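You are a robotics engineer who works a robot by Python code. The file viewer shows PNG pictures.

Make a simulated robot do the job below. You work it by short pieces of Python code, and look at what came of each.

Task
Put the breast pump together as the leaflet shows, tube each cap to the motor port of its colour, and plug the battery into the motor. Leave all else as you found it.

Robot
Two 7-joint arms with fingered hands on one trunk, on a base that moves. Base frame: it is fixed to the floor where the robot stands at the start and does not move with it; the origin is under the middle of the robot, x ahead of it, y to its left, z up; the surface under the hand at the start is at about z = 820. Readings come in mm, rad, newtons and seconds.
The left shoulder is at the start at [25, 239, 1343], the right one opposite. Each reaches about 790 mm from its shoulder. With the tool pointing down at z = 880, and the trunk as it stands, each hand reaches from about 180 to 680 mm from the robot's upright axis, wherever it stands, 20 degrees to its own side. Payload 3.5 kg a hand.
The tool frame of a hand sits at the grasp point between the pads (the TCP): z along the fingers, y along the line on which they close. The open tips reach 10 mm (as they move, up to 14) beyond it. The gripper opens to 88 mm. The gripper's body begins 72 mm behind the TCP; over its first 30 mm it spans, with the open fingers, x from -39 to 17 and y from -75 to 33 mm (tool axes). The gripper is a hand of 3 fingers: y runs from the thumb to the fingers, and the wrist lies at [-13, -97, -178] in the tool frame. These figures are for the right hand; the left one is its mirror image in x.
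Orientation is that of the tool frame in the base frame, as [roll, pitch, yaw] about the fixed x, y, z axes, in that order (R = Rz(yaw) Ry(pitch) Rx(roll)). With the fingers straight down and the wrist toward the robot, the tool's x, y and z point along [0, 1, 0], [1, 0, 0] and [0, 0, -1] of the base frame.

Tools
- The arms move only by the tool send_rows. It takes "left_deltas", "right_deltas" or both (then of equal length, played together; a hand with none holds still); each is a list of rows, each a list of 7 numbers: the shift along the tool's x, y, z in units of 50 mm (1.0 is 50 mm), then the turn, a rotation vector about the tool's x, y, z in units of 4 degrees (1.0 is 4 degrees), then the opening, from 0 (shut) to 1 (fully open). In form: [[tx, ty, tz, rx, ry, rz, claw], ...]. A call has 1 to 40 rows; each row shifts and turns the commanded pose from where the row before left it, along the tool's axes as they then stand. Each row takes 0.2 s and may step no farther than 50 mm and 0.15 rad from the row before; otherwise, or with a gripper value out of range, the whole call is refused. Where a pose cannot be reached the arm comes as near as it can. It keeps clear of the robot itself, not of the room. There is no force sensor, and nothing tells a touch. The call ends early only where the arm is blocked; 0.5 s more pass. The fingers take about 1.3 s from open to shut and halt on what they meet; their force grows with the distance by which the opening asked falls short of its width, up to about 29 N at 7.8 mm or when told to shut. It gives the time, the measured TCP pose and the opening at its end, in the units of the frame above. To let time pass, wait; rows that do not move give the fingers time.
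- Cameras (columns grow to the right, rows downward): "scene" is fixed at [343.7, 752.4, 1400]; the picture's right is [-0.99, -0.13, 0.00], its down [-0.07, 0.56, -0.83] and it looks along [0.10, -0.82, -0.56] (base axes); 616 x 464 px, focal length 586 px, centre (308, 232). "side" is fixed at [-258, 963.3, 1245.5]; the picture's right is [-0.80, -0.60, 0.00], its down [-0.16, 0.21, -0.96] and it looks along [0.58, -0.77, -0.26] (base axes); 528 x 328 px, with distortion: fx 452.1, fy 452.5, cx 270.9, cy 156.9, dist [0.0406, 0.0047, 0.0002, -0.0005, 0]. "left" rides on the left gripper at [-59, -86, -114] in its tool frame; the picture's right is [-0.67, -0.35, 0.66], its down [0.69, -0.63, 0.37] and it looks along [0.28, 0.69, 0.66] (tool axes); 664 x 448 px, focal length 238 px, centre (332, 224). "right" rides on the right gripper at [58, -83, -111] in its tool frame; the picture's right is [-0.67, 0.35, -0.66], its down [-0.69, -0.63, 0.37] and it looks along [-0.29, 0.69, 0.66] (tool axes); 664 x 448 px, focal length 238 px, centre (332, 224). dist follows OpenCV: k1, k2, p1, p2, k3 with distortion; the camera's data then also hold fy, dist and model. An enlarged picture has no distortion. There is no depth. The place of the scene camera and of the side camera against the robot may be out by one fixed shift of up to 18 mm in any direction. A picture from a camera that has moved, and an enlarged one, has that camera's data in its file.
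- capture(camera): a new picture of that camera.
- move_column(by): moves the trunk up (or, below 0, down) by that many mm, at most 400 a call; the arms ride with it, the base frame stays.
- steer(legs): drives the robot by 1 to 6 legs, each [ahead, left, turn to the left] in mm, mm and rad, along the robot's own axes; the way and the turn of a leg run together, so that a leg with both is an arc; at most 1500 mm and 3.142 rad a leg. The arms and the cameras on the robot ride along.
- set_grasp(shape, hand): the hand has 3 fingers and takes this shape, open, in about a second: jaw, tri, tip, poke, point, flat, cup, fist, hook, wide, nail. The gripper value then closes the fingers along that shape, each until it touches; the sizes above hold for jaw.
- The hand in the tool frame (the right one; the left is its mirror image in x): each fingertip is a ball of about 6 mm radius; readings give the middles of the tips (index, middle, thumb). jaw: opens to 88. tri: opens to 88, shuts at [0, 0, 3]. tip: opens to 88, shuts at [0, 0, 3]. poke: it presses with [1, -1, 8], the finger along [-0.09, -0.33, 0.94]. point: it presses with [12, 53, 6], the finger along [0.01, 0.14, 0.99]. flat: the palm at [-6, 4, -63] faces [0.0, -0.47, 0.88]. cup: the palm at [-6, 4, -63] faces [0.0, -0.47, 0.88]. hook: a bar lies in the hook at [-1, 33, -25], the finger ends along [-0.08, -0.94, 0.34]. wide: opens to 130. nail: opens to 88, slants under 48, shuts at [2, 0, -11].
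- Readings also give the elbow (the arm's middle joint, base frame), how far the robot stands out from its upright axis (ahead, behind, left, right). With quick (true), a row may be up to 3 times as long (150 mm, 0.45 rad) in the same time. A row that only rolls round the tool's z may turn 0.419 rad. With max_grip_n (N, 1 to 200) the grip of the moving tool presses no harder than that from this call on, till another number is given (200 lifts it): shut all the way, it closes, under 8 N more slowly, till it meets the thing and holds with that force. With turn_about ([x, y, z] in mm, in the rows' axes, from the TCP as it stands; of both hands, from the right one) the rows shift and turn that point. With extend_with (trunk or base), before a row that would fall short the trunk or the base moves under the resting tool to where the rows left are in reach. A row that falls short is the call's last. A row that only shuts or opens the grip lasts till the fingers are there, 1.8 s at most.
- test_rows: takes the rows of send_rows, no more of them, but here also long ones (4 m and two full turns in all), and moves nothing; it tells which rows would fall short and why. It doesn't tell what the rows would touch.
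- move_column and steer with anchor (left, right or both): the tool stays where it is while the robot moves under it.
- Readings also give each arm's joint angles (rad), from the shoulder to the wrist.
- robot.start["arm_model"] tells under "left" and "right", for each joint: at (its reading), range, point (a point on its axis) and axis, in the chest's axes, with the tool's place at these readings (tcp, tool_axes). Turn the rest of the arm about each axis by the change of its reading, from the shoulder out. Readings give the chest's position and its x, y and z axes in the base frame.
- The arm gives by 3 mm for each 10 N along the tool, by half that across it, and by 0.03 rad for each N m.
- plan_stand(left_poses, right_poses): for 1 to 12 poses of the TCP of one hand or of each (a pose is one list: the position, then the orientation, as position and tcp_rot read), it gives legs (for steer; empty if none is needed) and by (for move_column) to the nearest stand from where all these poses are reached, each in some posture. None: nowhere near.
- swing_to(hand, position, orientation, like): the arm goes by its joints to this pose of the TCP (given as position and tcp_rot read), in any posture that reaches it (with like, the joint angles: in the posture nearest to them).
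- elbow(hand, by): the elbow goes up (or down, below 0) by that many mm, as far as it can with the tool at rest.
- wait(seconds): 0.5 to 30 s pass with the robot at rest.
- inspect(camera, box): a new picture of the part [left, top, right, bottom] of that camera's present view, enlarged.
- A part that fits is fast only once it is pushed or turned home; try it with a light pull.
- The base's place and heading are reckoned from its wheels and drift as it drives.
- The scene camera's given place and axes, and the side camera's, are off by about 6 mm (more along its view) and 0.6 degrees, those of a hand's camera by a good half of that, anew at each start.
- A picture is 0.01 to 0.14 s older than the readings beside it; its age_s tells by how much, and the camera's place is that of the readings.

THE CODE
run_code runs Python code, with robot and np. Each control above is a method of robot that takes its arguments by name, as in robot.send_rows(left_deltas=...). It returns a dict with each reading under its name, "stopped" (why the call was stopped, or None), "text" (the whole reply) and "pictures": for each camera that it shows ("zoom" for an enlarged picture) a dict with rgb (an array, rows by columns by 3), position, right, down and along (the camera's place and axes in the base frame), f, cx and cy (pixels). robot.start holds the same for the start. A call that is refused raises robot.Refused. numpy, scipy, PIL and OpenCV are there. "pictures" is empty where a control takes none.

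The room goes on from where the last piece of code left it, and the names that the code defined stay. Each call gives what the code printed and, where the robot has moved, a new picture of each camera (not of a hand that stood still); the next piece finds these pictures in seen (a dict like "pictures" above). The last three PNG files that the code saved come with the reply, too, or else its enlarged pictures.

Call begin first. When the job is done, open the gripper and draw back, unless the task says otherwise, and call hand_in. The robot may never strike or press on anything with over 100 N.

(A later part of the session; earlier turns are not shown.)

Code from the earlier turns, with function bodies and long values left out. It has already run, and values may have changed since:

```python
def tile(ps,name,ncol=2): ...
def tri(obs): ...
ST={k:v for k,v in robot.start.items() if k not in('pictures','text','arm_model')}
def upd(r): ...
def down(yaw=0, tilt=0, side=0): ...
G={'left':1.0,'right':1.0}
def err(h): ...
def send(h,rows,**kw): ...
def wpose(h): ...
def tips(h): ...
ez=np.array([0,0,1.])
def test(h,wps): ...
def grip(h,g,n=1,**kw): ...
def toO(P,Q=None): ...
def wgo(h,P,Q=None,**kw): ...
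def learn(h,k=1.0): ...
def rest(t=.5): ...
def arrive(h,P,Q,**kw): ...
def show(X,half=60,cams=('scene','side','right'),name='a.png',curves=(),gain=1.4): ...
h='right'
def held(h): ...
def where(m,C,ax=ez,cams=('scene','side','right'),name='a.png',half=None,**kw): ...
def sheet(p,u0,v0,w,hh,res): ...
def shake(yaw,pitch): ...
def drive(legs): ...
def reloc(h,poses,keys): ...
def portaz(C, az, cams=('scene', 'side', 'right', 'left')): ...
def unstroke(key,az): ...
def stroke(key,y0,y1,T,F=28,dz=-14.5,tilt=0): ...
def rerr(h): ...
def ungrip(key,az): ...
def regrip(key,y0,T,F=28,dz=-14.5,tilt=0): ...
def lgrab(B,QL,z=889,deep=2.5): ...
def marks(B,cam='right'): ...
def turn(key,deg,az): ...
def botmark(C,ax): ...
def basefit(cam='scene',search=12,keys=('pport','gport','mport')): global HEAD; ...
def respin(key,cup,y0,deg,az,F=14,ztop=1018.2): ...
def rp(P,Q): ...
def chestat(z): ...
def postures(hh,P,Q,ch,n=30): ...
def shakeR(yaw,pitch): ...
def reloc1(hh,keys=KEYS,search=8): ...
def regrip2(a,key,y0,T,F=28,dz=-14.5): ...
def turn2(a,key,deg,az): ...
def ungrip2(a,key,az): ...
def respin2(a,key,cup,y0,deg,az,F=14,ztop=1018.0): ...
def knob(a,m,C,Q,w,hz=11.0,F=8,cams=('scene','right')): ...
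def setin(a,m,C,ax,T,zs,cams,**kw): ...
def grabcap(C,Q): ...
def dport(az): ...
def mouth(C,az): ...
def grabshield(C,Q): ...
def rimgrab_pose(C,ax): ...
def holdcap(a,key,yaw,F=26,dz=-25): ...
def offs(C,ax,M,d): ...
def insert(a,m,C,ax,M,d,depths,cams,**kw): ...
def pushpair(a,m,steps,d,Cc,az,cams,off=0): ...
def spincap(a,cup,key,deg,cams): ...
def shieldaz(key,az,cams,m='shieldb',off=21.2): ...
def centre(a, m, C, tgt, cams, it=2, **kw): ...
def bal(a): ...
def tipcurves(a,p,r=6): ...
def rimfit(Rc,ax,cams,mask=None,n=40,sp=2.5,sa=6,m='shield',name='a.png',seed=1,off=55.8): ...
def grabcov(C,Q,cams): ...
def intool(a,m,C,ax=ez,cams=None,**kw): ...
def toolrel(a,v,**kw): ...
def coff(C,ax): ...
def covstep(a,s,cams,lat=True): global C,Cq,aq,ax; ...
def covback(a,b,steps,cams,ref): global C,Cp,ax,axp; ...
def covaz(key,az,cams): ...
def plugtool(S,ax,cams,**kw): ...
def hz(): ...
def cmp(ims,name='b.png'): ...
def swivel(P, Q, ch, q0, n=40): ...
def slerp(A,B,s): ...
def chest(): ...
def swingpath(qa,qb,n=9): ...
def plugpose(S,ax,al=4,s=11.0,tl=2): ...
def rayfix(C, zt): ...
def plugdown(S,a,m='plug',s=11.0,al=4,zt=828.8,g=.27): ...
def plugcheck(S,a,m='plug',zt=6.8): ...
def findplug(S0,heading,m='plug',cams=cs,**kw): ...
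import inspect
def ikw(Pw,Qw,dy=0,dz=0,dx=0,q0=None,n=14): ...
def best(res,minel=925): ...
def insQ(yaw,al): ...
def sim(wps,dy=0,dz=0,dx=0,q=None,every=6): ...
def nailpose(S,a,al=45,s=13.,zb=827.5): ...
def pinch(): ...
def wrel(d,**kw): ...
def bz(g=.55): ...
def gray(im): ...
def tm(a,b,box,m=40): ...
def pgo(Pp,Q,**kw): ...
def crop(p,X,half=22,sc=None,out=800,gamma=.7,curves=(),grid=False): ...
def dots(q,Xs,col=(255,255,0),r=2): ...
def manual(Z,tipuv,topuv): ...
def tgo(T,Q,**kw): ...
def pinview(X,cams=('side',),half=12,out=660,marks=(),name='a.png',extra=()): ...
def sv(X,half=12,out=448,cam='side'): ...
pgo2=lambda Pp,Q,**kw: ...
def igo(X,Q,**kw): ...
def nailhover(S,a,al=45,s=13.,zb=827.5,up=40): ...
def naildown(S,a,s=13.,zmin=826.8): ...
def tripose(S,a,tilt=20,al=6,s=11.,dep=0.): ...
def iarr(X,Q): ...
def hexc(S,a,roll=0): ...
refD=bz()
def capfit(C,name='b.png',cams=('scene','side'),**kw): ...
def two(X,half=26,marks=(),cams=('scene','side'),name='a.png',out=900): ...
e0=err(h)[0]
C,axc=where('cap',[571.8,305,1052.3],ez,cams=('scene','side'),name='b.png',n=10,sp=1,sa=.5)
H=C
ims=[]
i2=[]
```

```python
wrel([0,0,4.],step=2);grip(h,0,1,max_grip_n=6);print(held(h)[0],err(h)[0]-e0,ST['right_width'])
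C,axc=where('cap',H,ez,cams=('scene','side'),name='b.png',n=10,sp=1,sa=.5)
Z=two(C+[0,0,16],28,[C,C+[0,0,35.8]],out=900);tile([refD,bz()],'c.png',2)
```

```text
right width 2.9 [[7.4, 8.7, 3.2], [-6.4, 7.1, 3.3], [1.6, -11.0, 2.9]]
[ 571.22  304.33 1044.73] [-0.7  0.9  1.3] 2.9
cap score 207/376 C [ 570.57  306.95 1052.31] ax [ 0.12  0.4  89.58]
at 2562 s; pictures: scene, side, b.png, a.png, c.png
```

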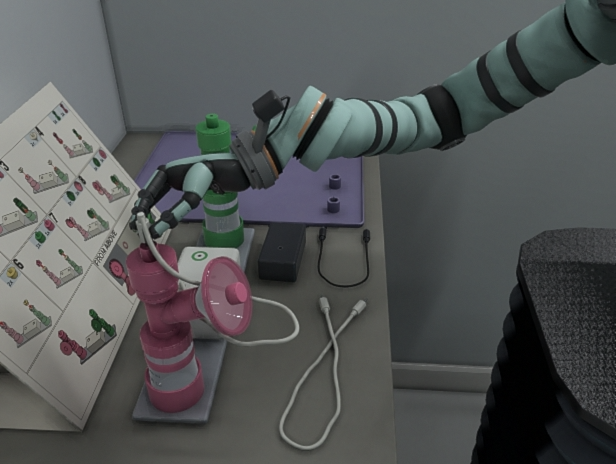

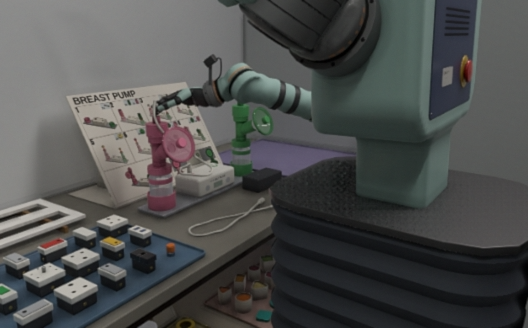

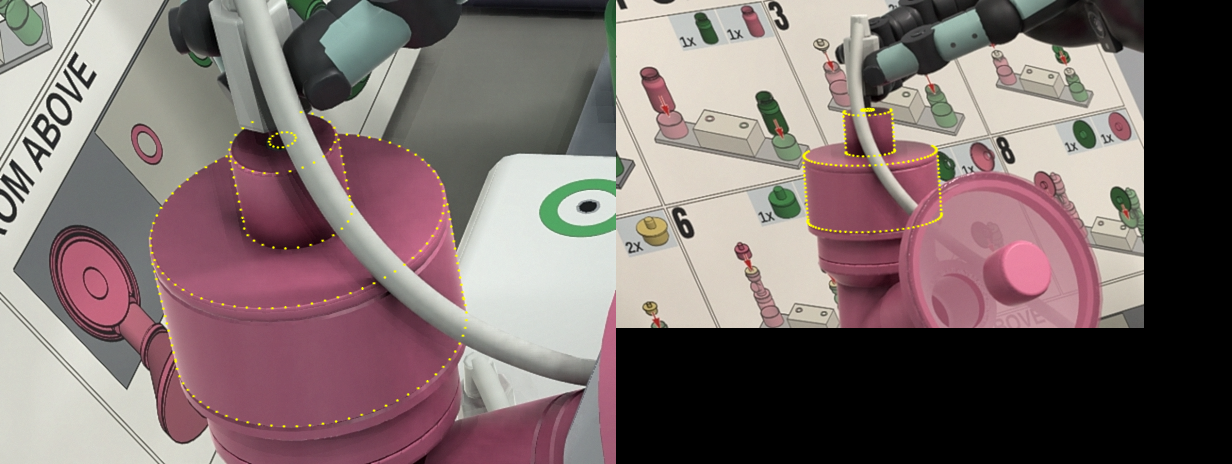

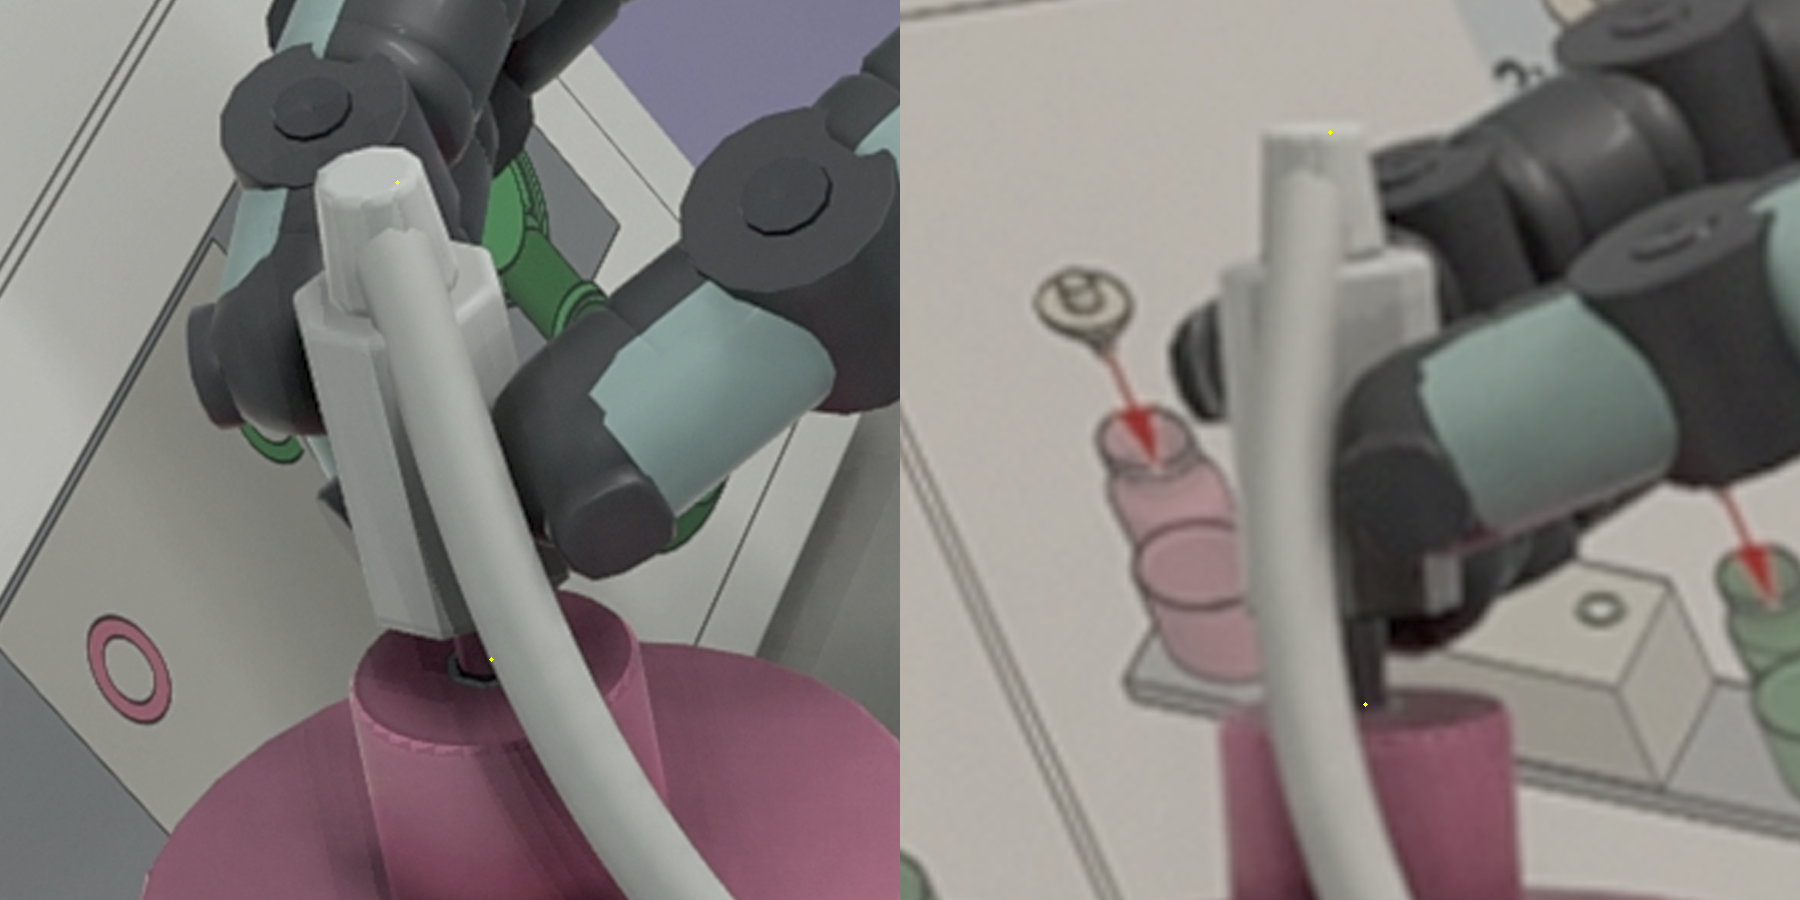

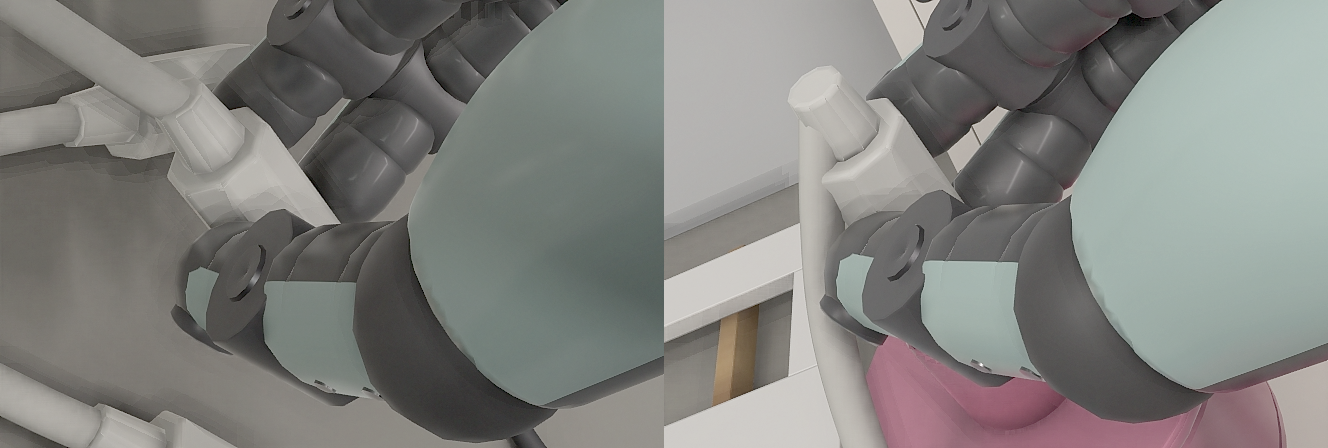

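```python
U,e=tri([(Z[0],368,175),(Z[1],414,131)]);Hh,e2=tri([(Z[0],484,662),(Z[1],466,706)]);p,R=wpose(h)
a=(Hh-U)/np.linalg.norm(Hh-U);print(U,e,Hh,e2,np.linalg.norm(U-Hh)-29.5,np.degrees(np.arcsin(a[:2])))
for s in (0,11,22): print(s,R.T@(U+(29.5-s)*a-p))
print(ST['right_fingertips'],R.T@a)
```

```text
[ 572.68  306.4  1088.02] [0.09 0.09] [ 571.14  306.65 1051.98] [0.15 0.15] 6.5716481847690815 [-2.46  0.39]
0 [-8.26  0.94  9.79]
11 [2.1  0.35 6.12]
22 [12.45 -0.23  2.44]
[[7.4, 8.7, 3.2], [-6.4, 7.1, 3.3], [1.6, -11.0, 2.9]] [-0.94  0.05  0.33]
at 2562 s; pictures: none, as the robot has not moved
```

```python
wrel([0,0,.6],step=2)
send(h,[[0,0,0,0,0,0,float(g)] for g in (.03,.06,.09,.12,.15,.16,.16,.16)]);G[h]=.16;rest();print(ST['right_width'],ST['right_fingertips'])
Z=two(C+[0,0,16],28,[C,C+[0,0,35.8]],out=700)
C2,axc=where('cap',C,ez,cams=('scene','side'),name='b.png',n=14,sp=2,sa=1)
```

```text
14.1 [[8.4, 11.9, 3.2], [-7.0, 12.9, 2.6], [0.4, -14.3, 2.4]]
cap score 200/376 C [ 570.94  306.06 1052.36] ax [ 0.21  0.12 89.76]
at 2566 s; pictures: scene, right, side, a.png, b.png
```

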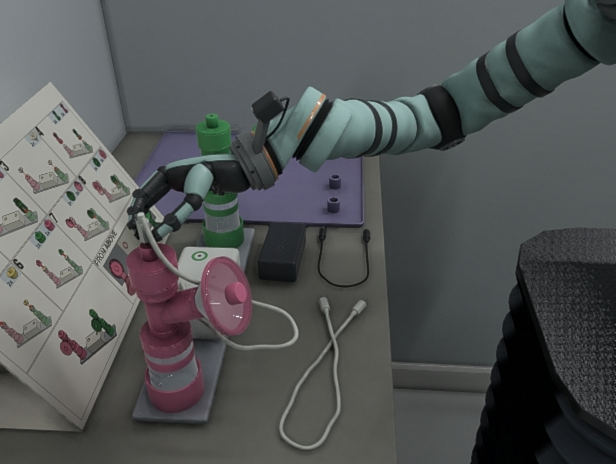

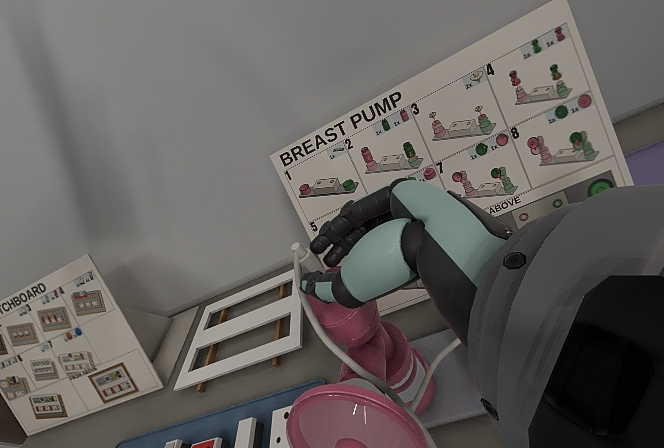

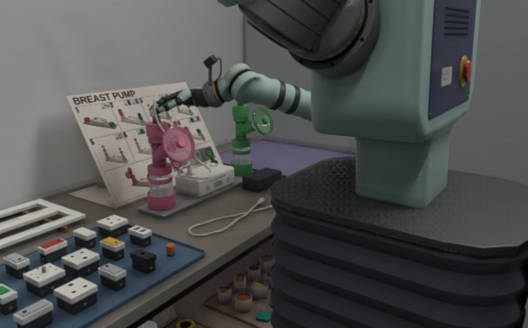

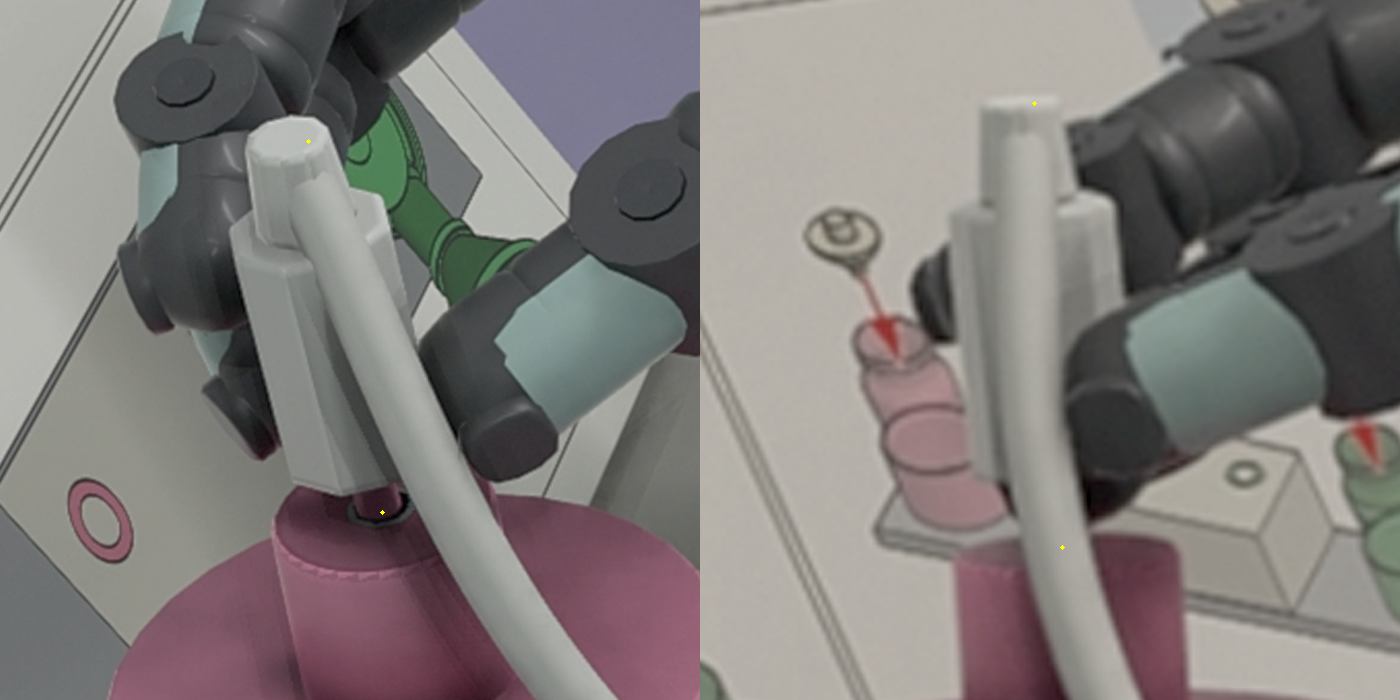

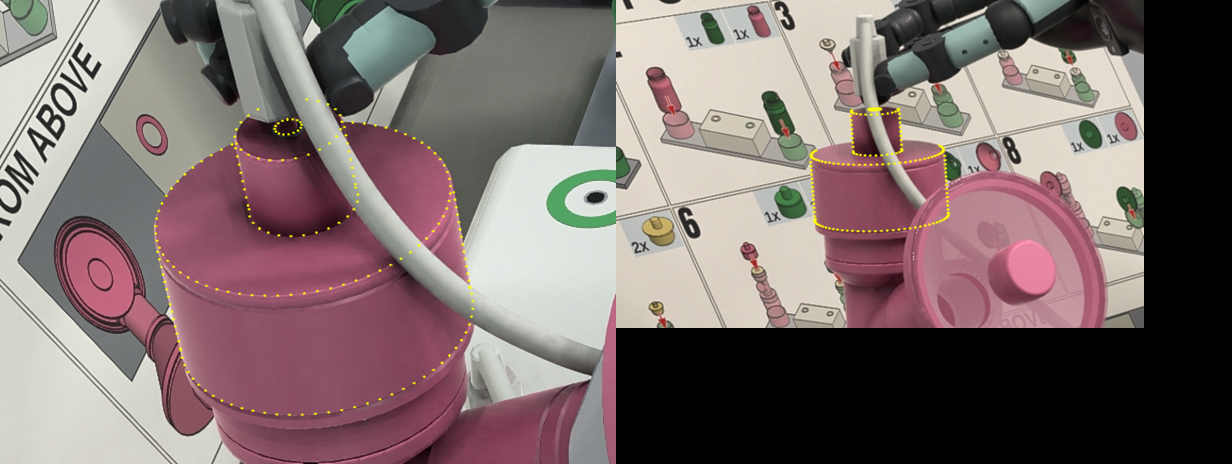

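```python
H=C2;Qc=insQ(68,9);Xg=np.array([H[0]+.7,H[1],H[2]+6.3+13.5])
Pn=Xg-Qc@np.array([.3,-.6,3.0]);print(wpose(h)[0],Pn)
learn(h);wgo(h,Pn-Qc[:,2]*2,Qc,step=1.5,astep=2,quiet=True);rest();arrive(h,Pn,Qc,step=1.5)
Z=two(H+[0,0,16],28,[H,H+[0,0,35.8]]+list(tips(h)),out=800);tile([refD,bz()],'c.png',2);print(ST['right_joint angles'])
```

```text
[ 568.85  300.97 1067.2 ] [ 571.07  303.05 1072.33]
right arrived [ 572.05  302.26 1072.2 ] off [ 0.98 -0.78 -0.13] [-0.03  0.05 -0.23] elb [232.3, -38.8, 1025.1]
[0.552, 0.431, -0.634, 1.801, 0.098, -0.684, 2.374]
at 2570 s; pictures: scene, right, side, a.png, c.png
```

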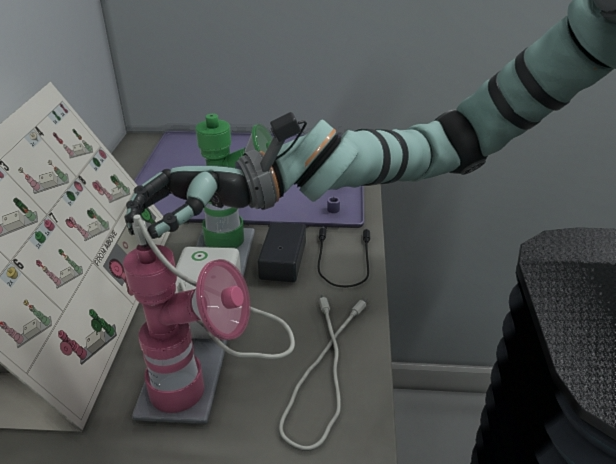

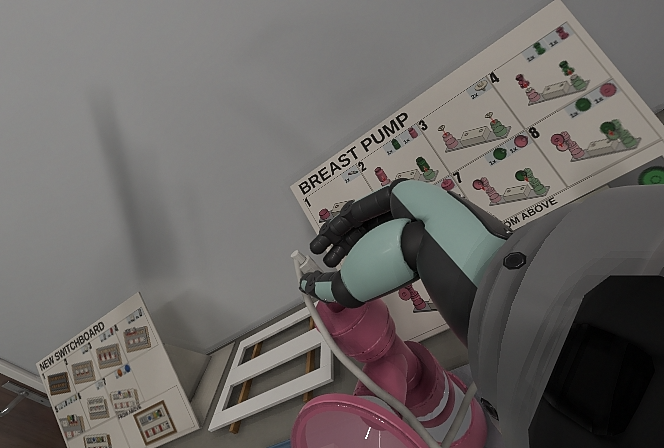

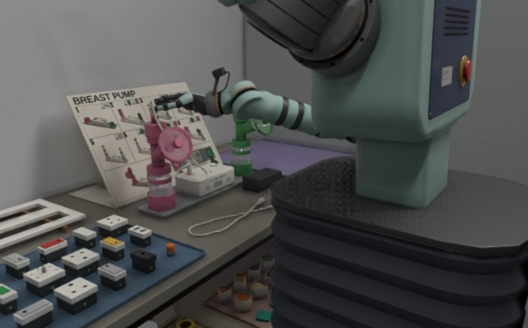

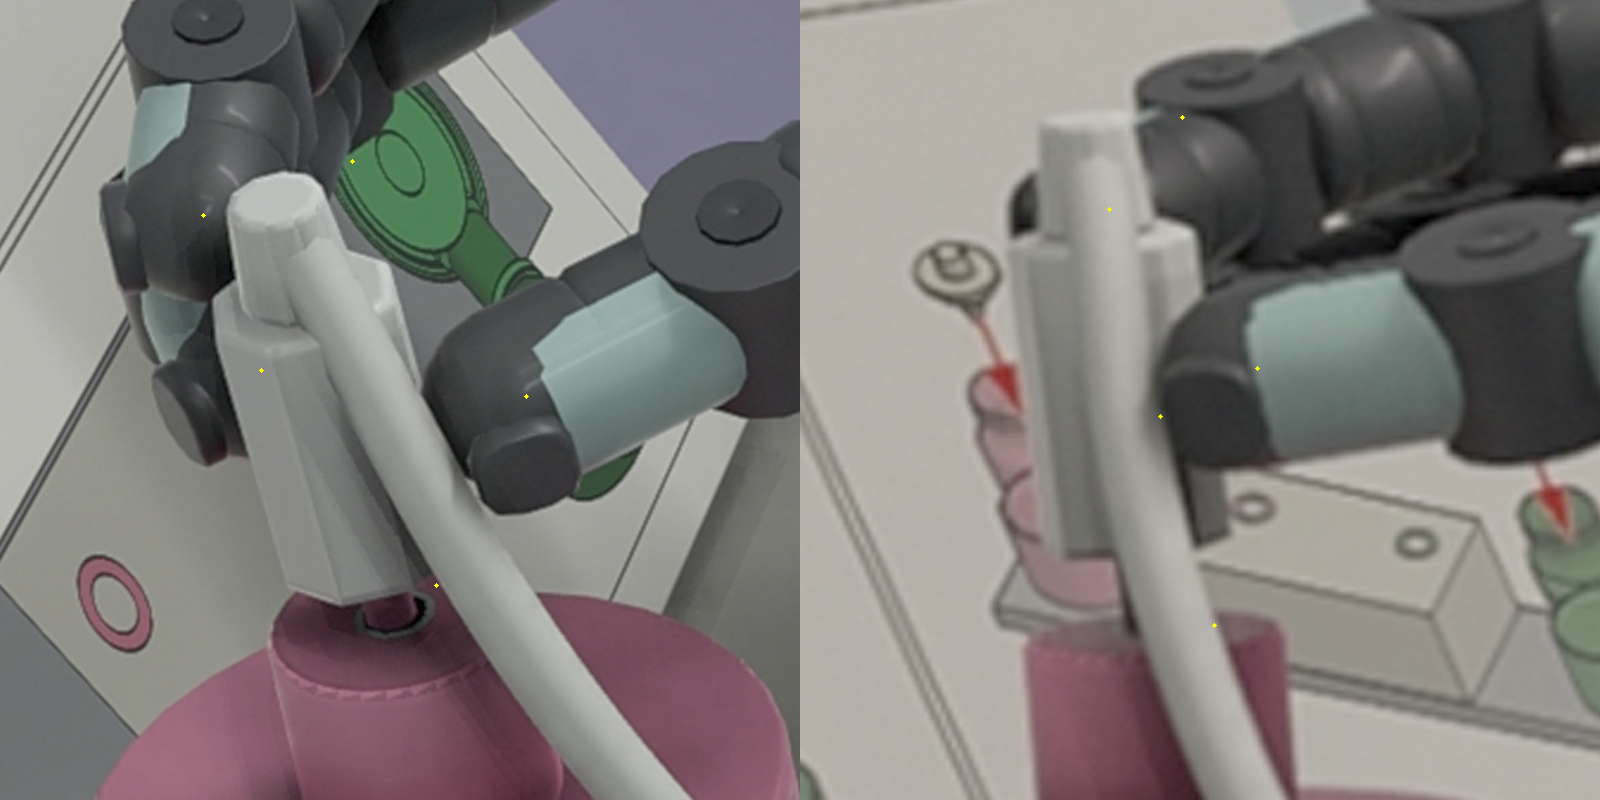

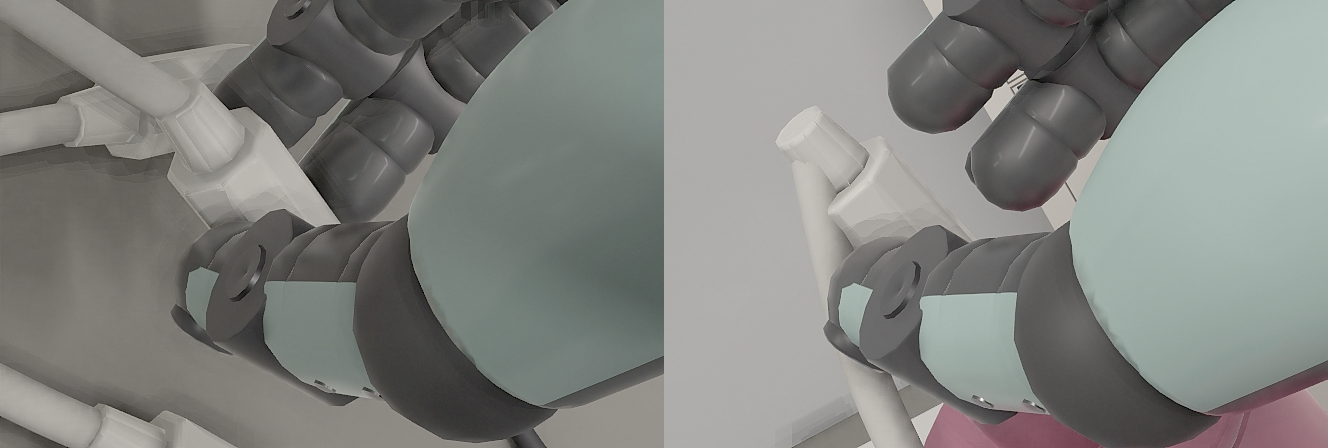

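```python
p,R=wpose(h);fw=R[:,2]*[1,1,0];fw/=np.linalg.norm(fw)
wrel(-fw*8,step=1.5);wrel(-fw*25+[0,0,12],step=4)
C2,axc=where('cap',H,ez,cams=('scene','side'),name='b.png',n=20,sp=3,sa=1)
Z=two(C2+[0,0,16],28,[C2,C2+[0,0,35.8]],out=800)
ps=show([530,270,960],130,('scene','side'),'c.png')
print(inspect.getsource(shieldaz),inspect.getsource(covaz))
```

```text
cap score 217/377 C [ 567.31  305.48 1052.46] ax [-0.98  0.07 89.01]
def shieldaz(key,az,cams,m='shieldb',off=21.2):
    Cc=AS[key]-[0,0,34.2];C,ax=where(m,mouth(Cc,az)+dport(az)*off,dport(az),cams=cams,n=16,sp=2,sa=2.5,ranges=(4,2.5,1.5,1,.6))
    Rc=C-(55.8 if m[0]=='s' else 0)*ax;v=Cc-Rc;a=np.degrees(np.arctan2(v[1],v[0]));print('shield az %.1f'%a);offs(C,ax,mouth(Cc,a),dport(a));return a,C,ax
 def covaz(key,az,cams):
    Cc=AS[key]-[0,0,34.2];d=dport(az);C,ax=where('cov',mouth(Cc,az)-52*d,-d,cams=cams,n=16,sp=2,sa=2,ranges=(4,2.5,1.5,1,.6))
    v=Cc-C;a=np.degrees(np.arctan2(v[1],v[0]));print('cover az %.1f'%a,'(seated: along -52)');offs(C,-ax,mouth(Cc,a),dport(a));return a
at 2574 s; pictures: scene, right, side, b.png, a.png, c.png
```

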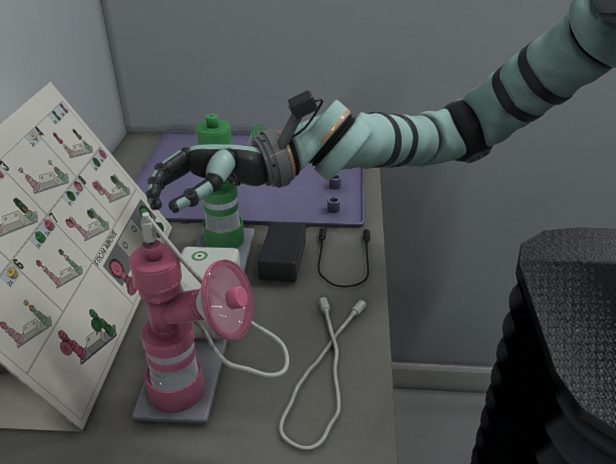

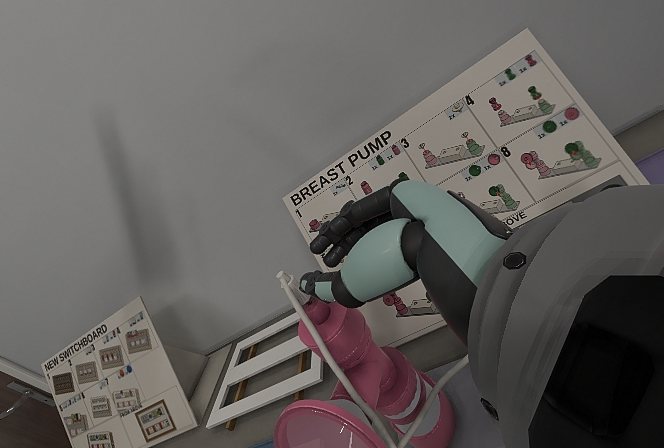

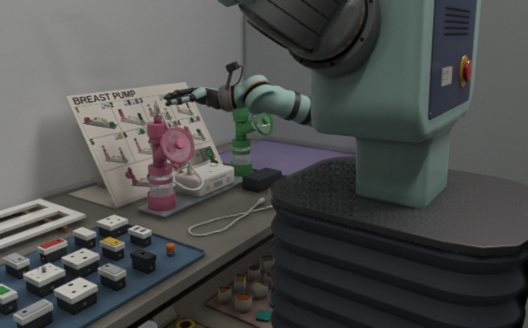

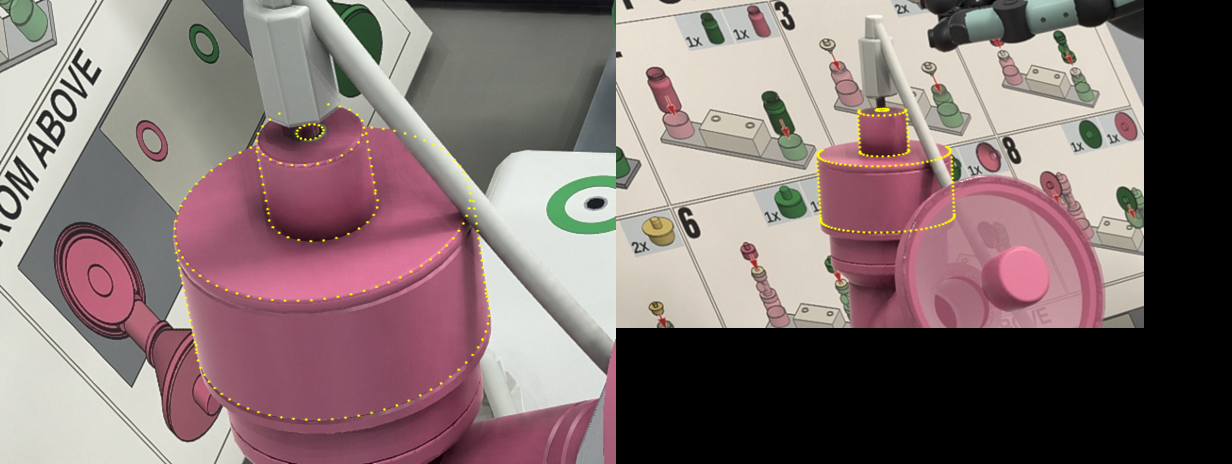

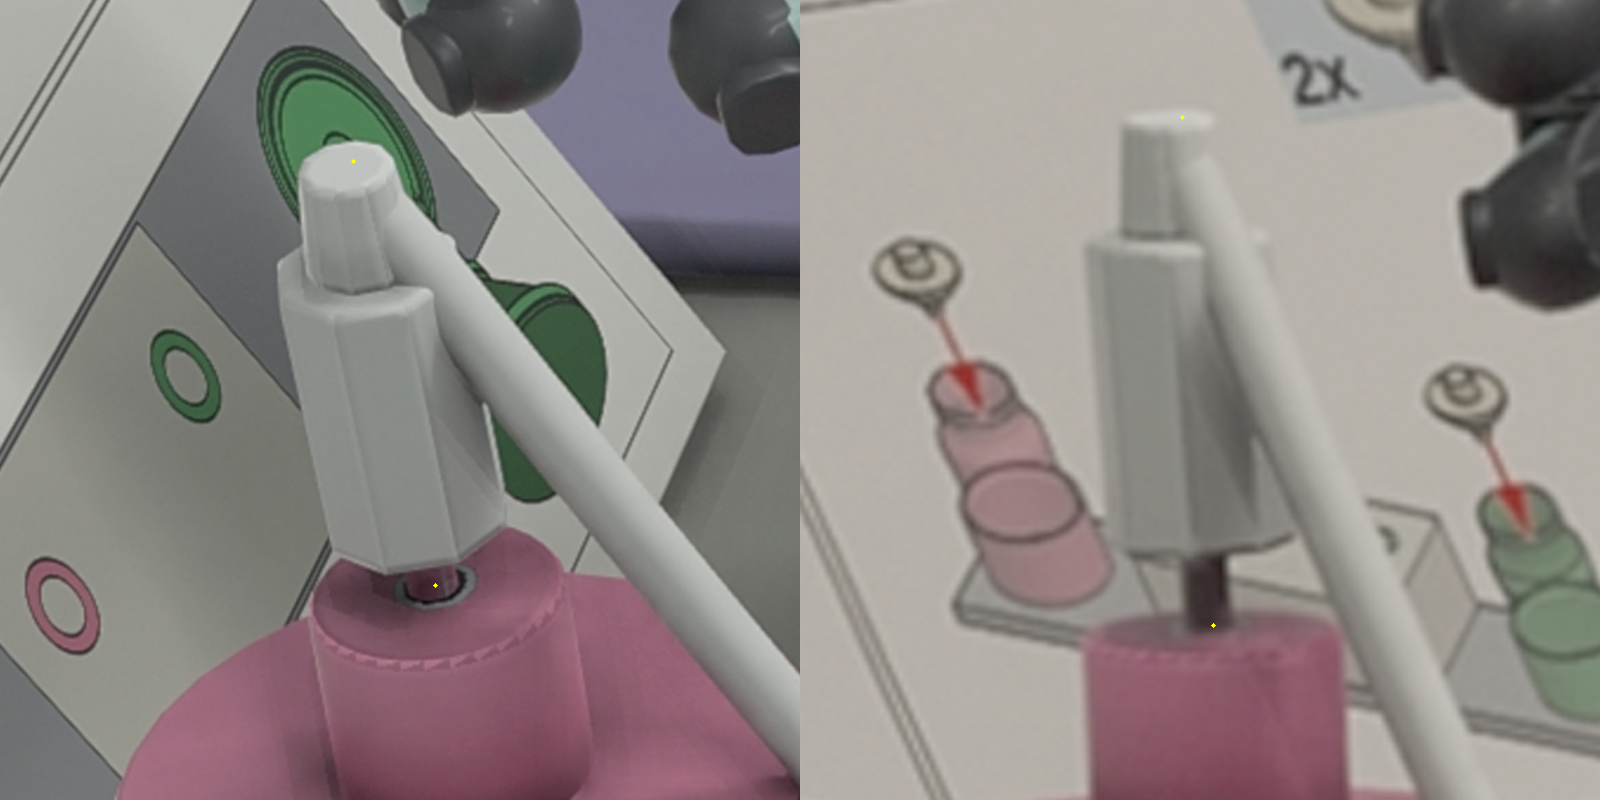

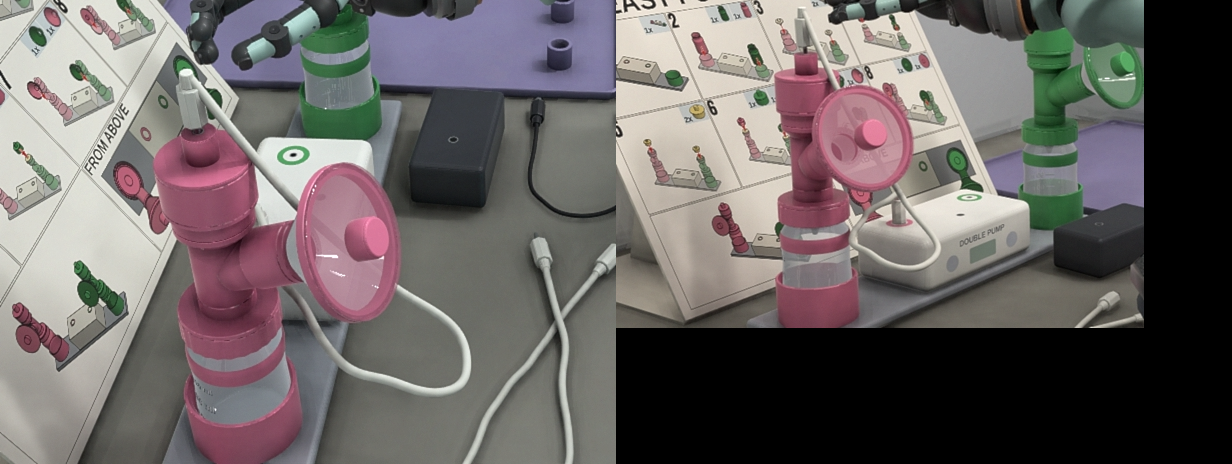

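```python
U,e=tri([(Z[0],348,167),(Z[1],368,120)]);print(U,e)
wrel([-15,-30,45],step=10)
Qk=down(35,19,0)
print(test(h,[toO([540,240,1150],insQ(68,50)),toO([550,270,1150],Qk),toO(U+[0,0,8],Qk)]))
wgo(h,[540,240,1150],insQ(68,50),step=12,astep=3.5);wgo(h,[550,270,1150],Qk,step=12,astep=3.5)
upd(robot.set_grasp(shape='poke',hand='right'));G[h]=1.0;rest();print(ST['right_fingertips'],ST['right_joint angles'],ST['right_elbow'])
p,R=wpose(h);Zk=two(p+[0,0,20],50,list(tips(h)),out=800)
```

```text
[ 567.41  306.53 1088.33] [0.15 0.15]
every row is in reach
right at [ 541.   240.2 1149.6] err [-0.75  3.87  0.23] [ 0.28 -0.16  0.15] w 14.3 elb [317.9, -92.9, 1180.1]
right at [ 551.4  270.3 1150.4] err [-0.32  3.96  1.03] [-0.16  0.03  0.13] w 14.3 elb [333.4, -83.1, 1217.5]
[[2.0, 0.5, 2.9], [-6.9, -2.8, -40.2], [5.5, -2.0, -34.0]] [1.213, 0.826, -0.885, 1.916, 1.182, -1.285, 1.138] [335.4, -84.9, 1221.6]
at 2586 s; pictures: scene, right, side, a.png
```

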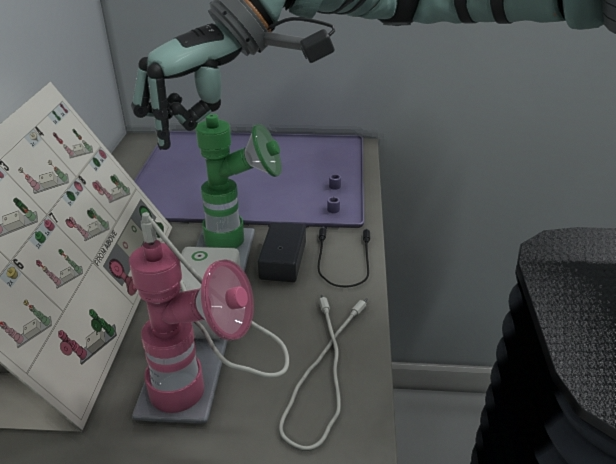

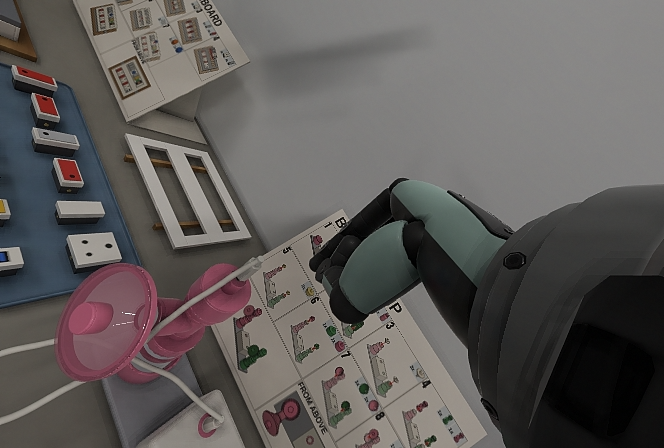

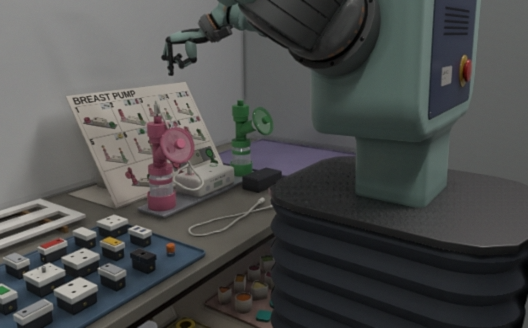

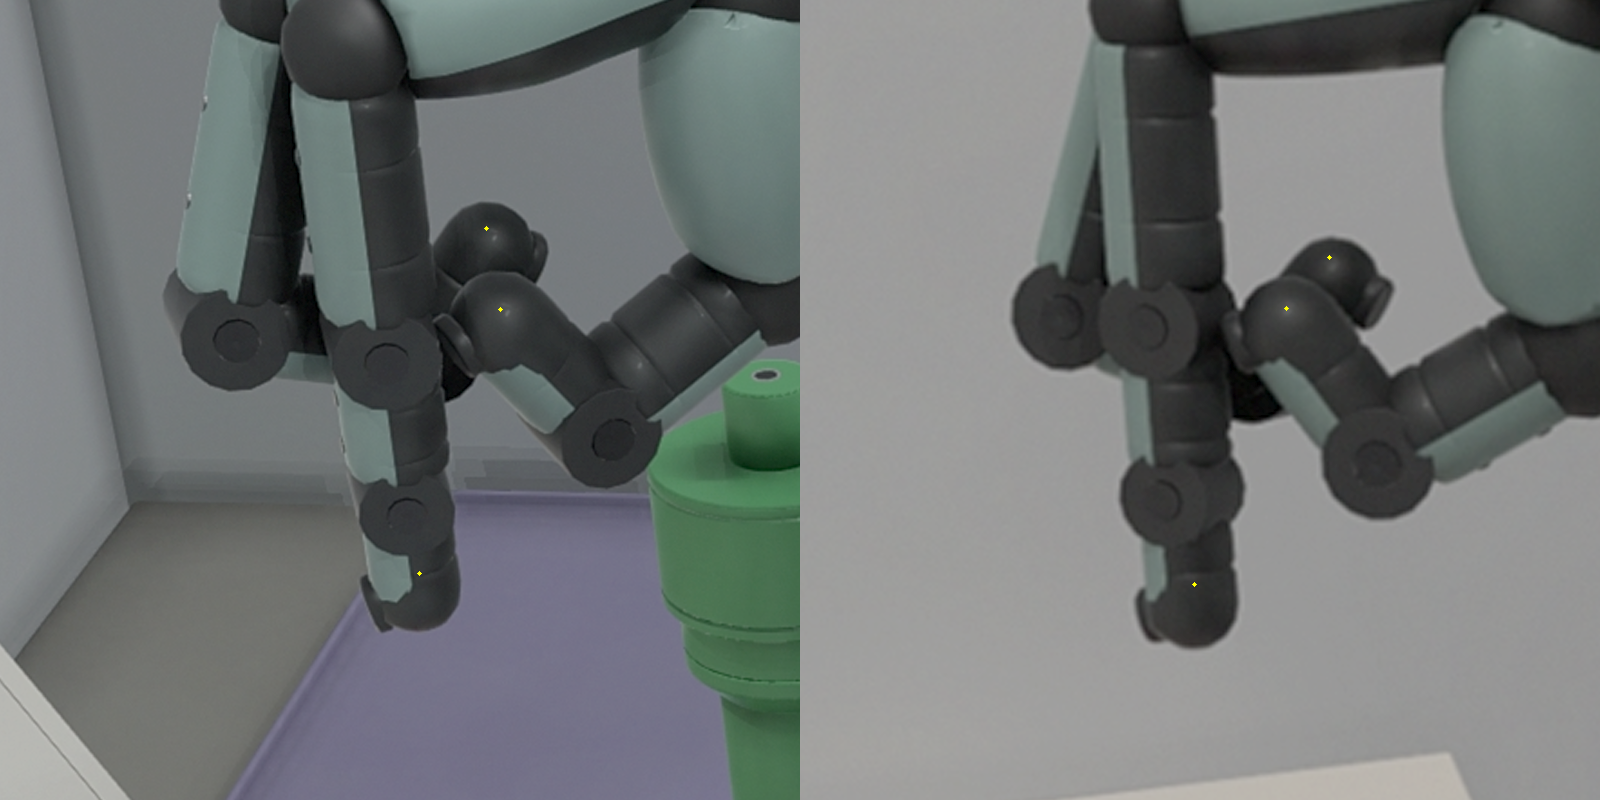

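```python
Bc,e=tri([(Zk[0],418,588),(Zk[1],394,604)]);p,R=wpose(h);PK=R.T@(Bc-p);print(PK,e)
C2,axc=where('cap',C2,ez,cams=('scene','side'),name='b.png',n=10,sp=1,sa=1)
wgo(h,U+[0,0,25]-Qk@PK,Qk,step=10,quiet=True);arrive(h,U+[0,0,9]-Qk@PK,Qk,step=4)
Z=two(U+[0,0,0],20,[U,U+[0,0,9]],out=800)
```

```text
[1.14 0.05 5.32] [0.08 0.08]
cap score 210/376 C [ 567.29  305.56 1052.51] ax [-0.92  0.17 89.06]
right arrived [ 565.75  303.97 1102.2 ] off [-0.86 -0.61 -0.15] [-0.23  0.12 -0.14] elb [337.1, -54.9, 1189.5]
at 2590 s; pictures: scene, right, side, b.png, a.png
```

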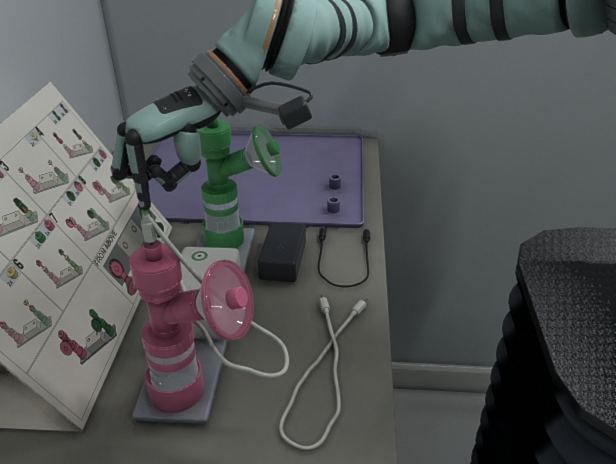

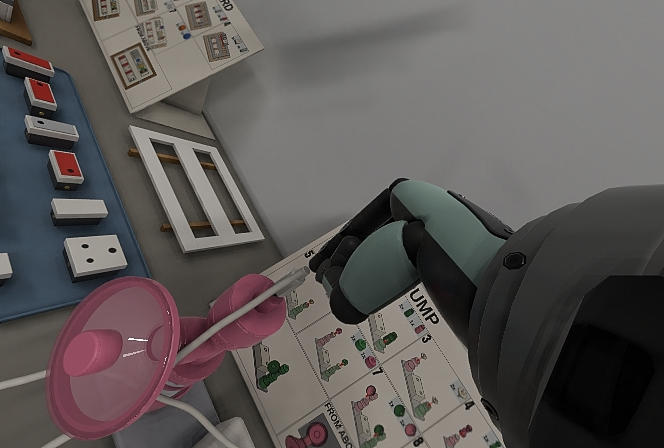

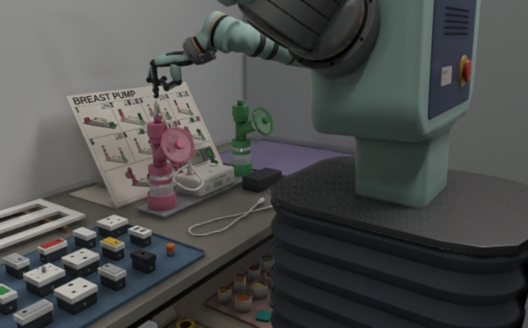

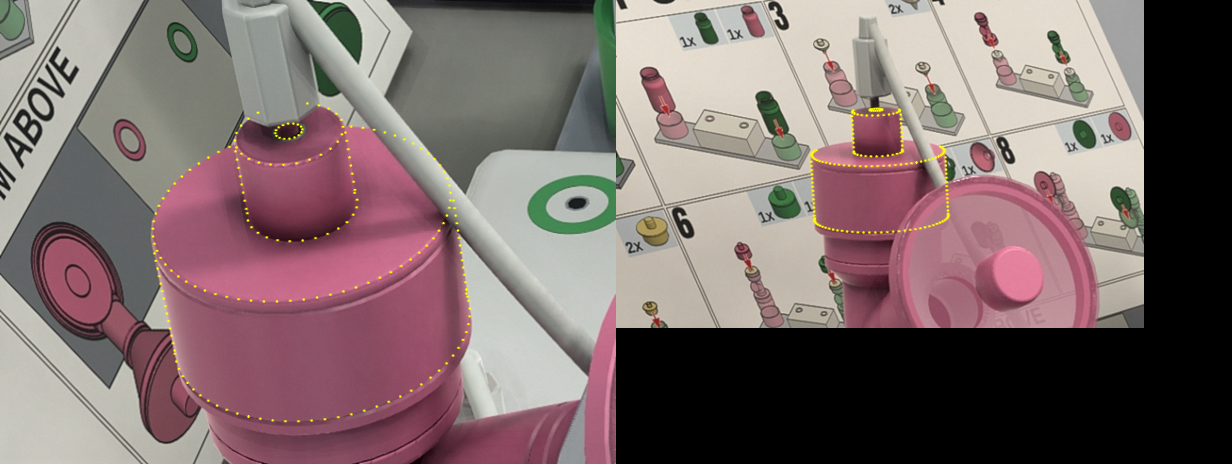

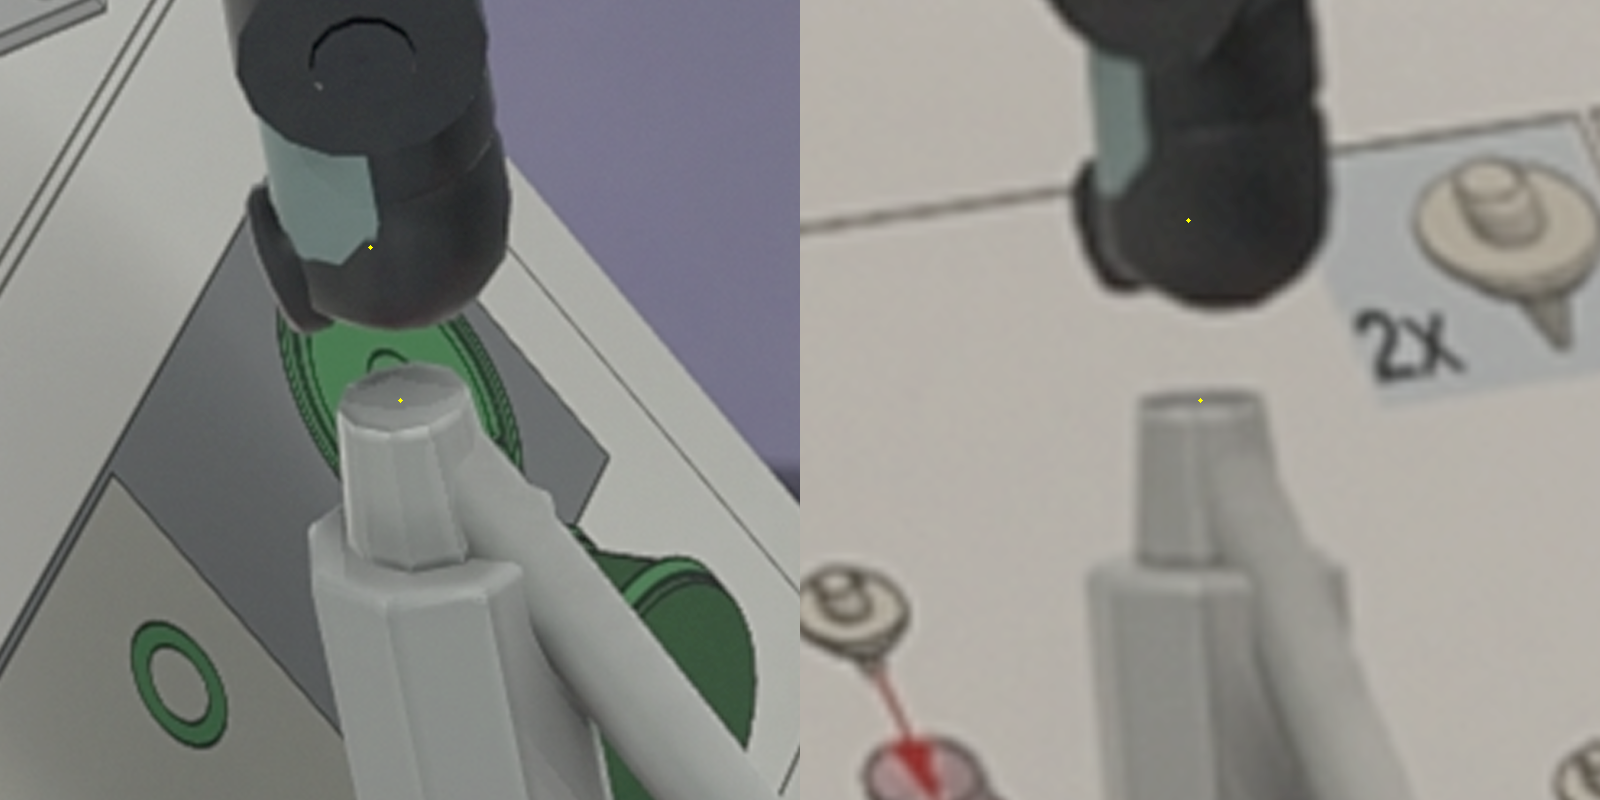

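```python
Bc,e=tri([(Z[0],397,215),(Z[1],416,198)]);U,e2=tri([(Z[0],404,398),(Z[1],401,401)]);d=U-Bc;print(Bc,U,d)
wrel([d[0],d[1],d[2]+5.6+1.0],step=1.5);e0=err(h)[0]
X=U-[0,0,14];ims=[sv(X,28,cam='scene')];i2=[sv(X,28)]
wrel([0,0,-2],step=1);print(err(h)[0]-e0);ims.append(sv(X,28,cam='scene'));i2.append(sv(X,28))
wrel([3.2,-.8,-.6],step=1);print(err(h)[0]-e0);ims.append(sv(X,28,cam='scene'));i2.append(sv(X,28))
tile(ims+i2,'a.png',3)
C2,axc=where('cap',C2+[3,0,0],ez,cams=('scene','side'),name='b.png',n=10,sp=1.5,sa=1)
```

```text
[ 566.27  305.54 1098.52] [ 567.25  306.51 1088.36] [  0.98   0.97 -10.17]
[ 2.  -0.5  0.7]
[ 0.1 -0.   0.3]
cap score 211/376 C [ 570.04  305.14 1052.15] ax [-0.3   0.03 89.69]
at 2595 s; pictures: scene, right, side, a.png, b.png
```

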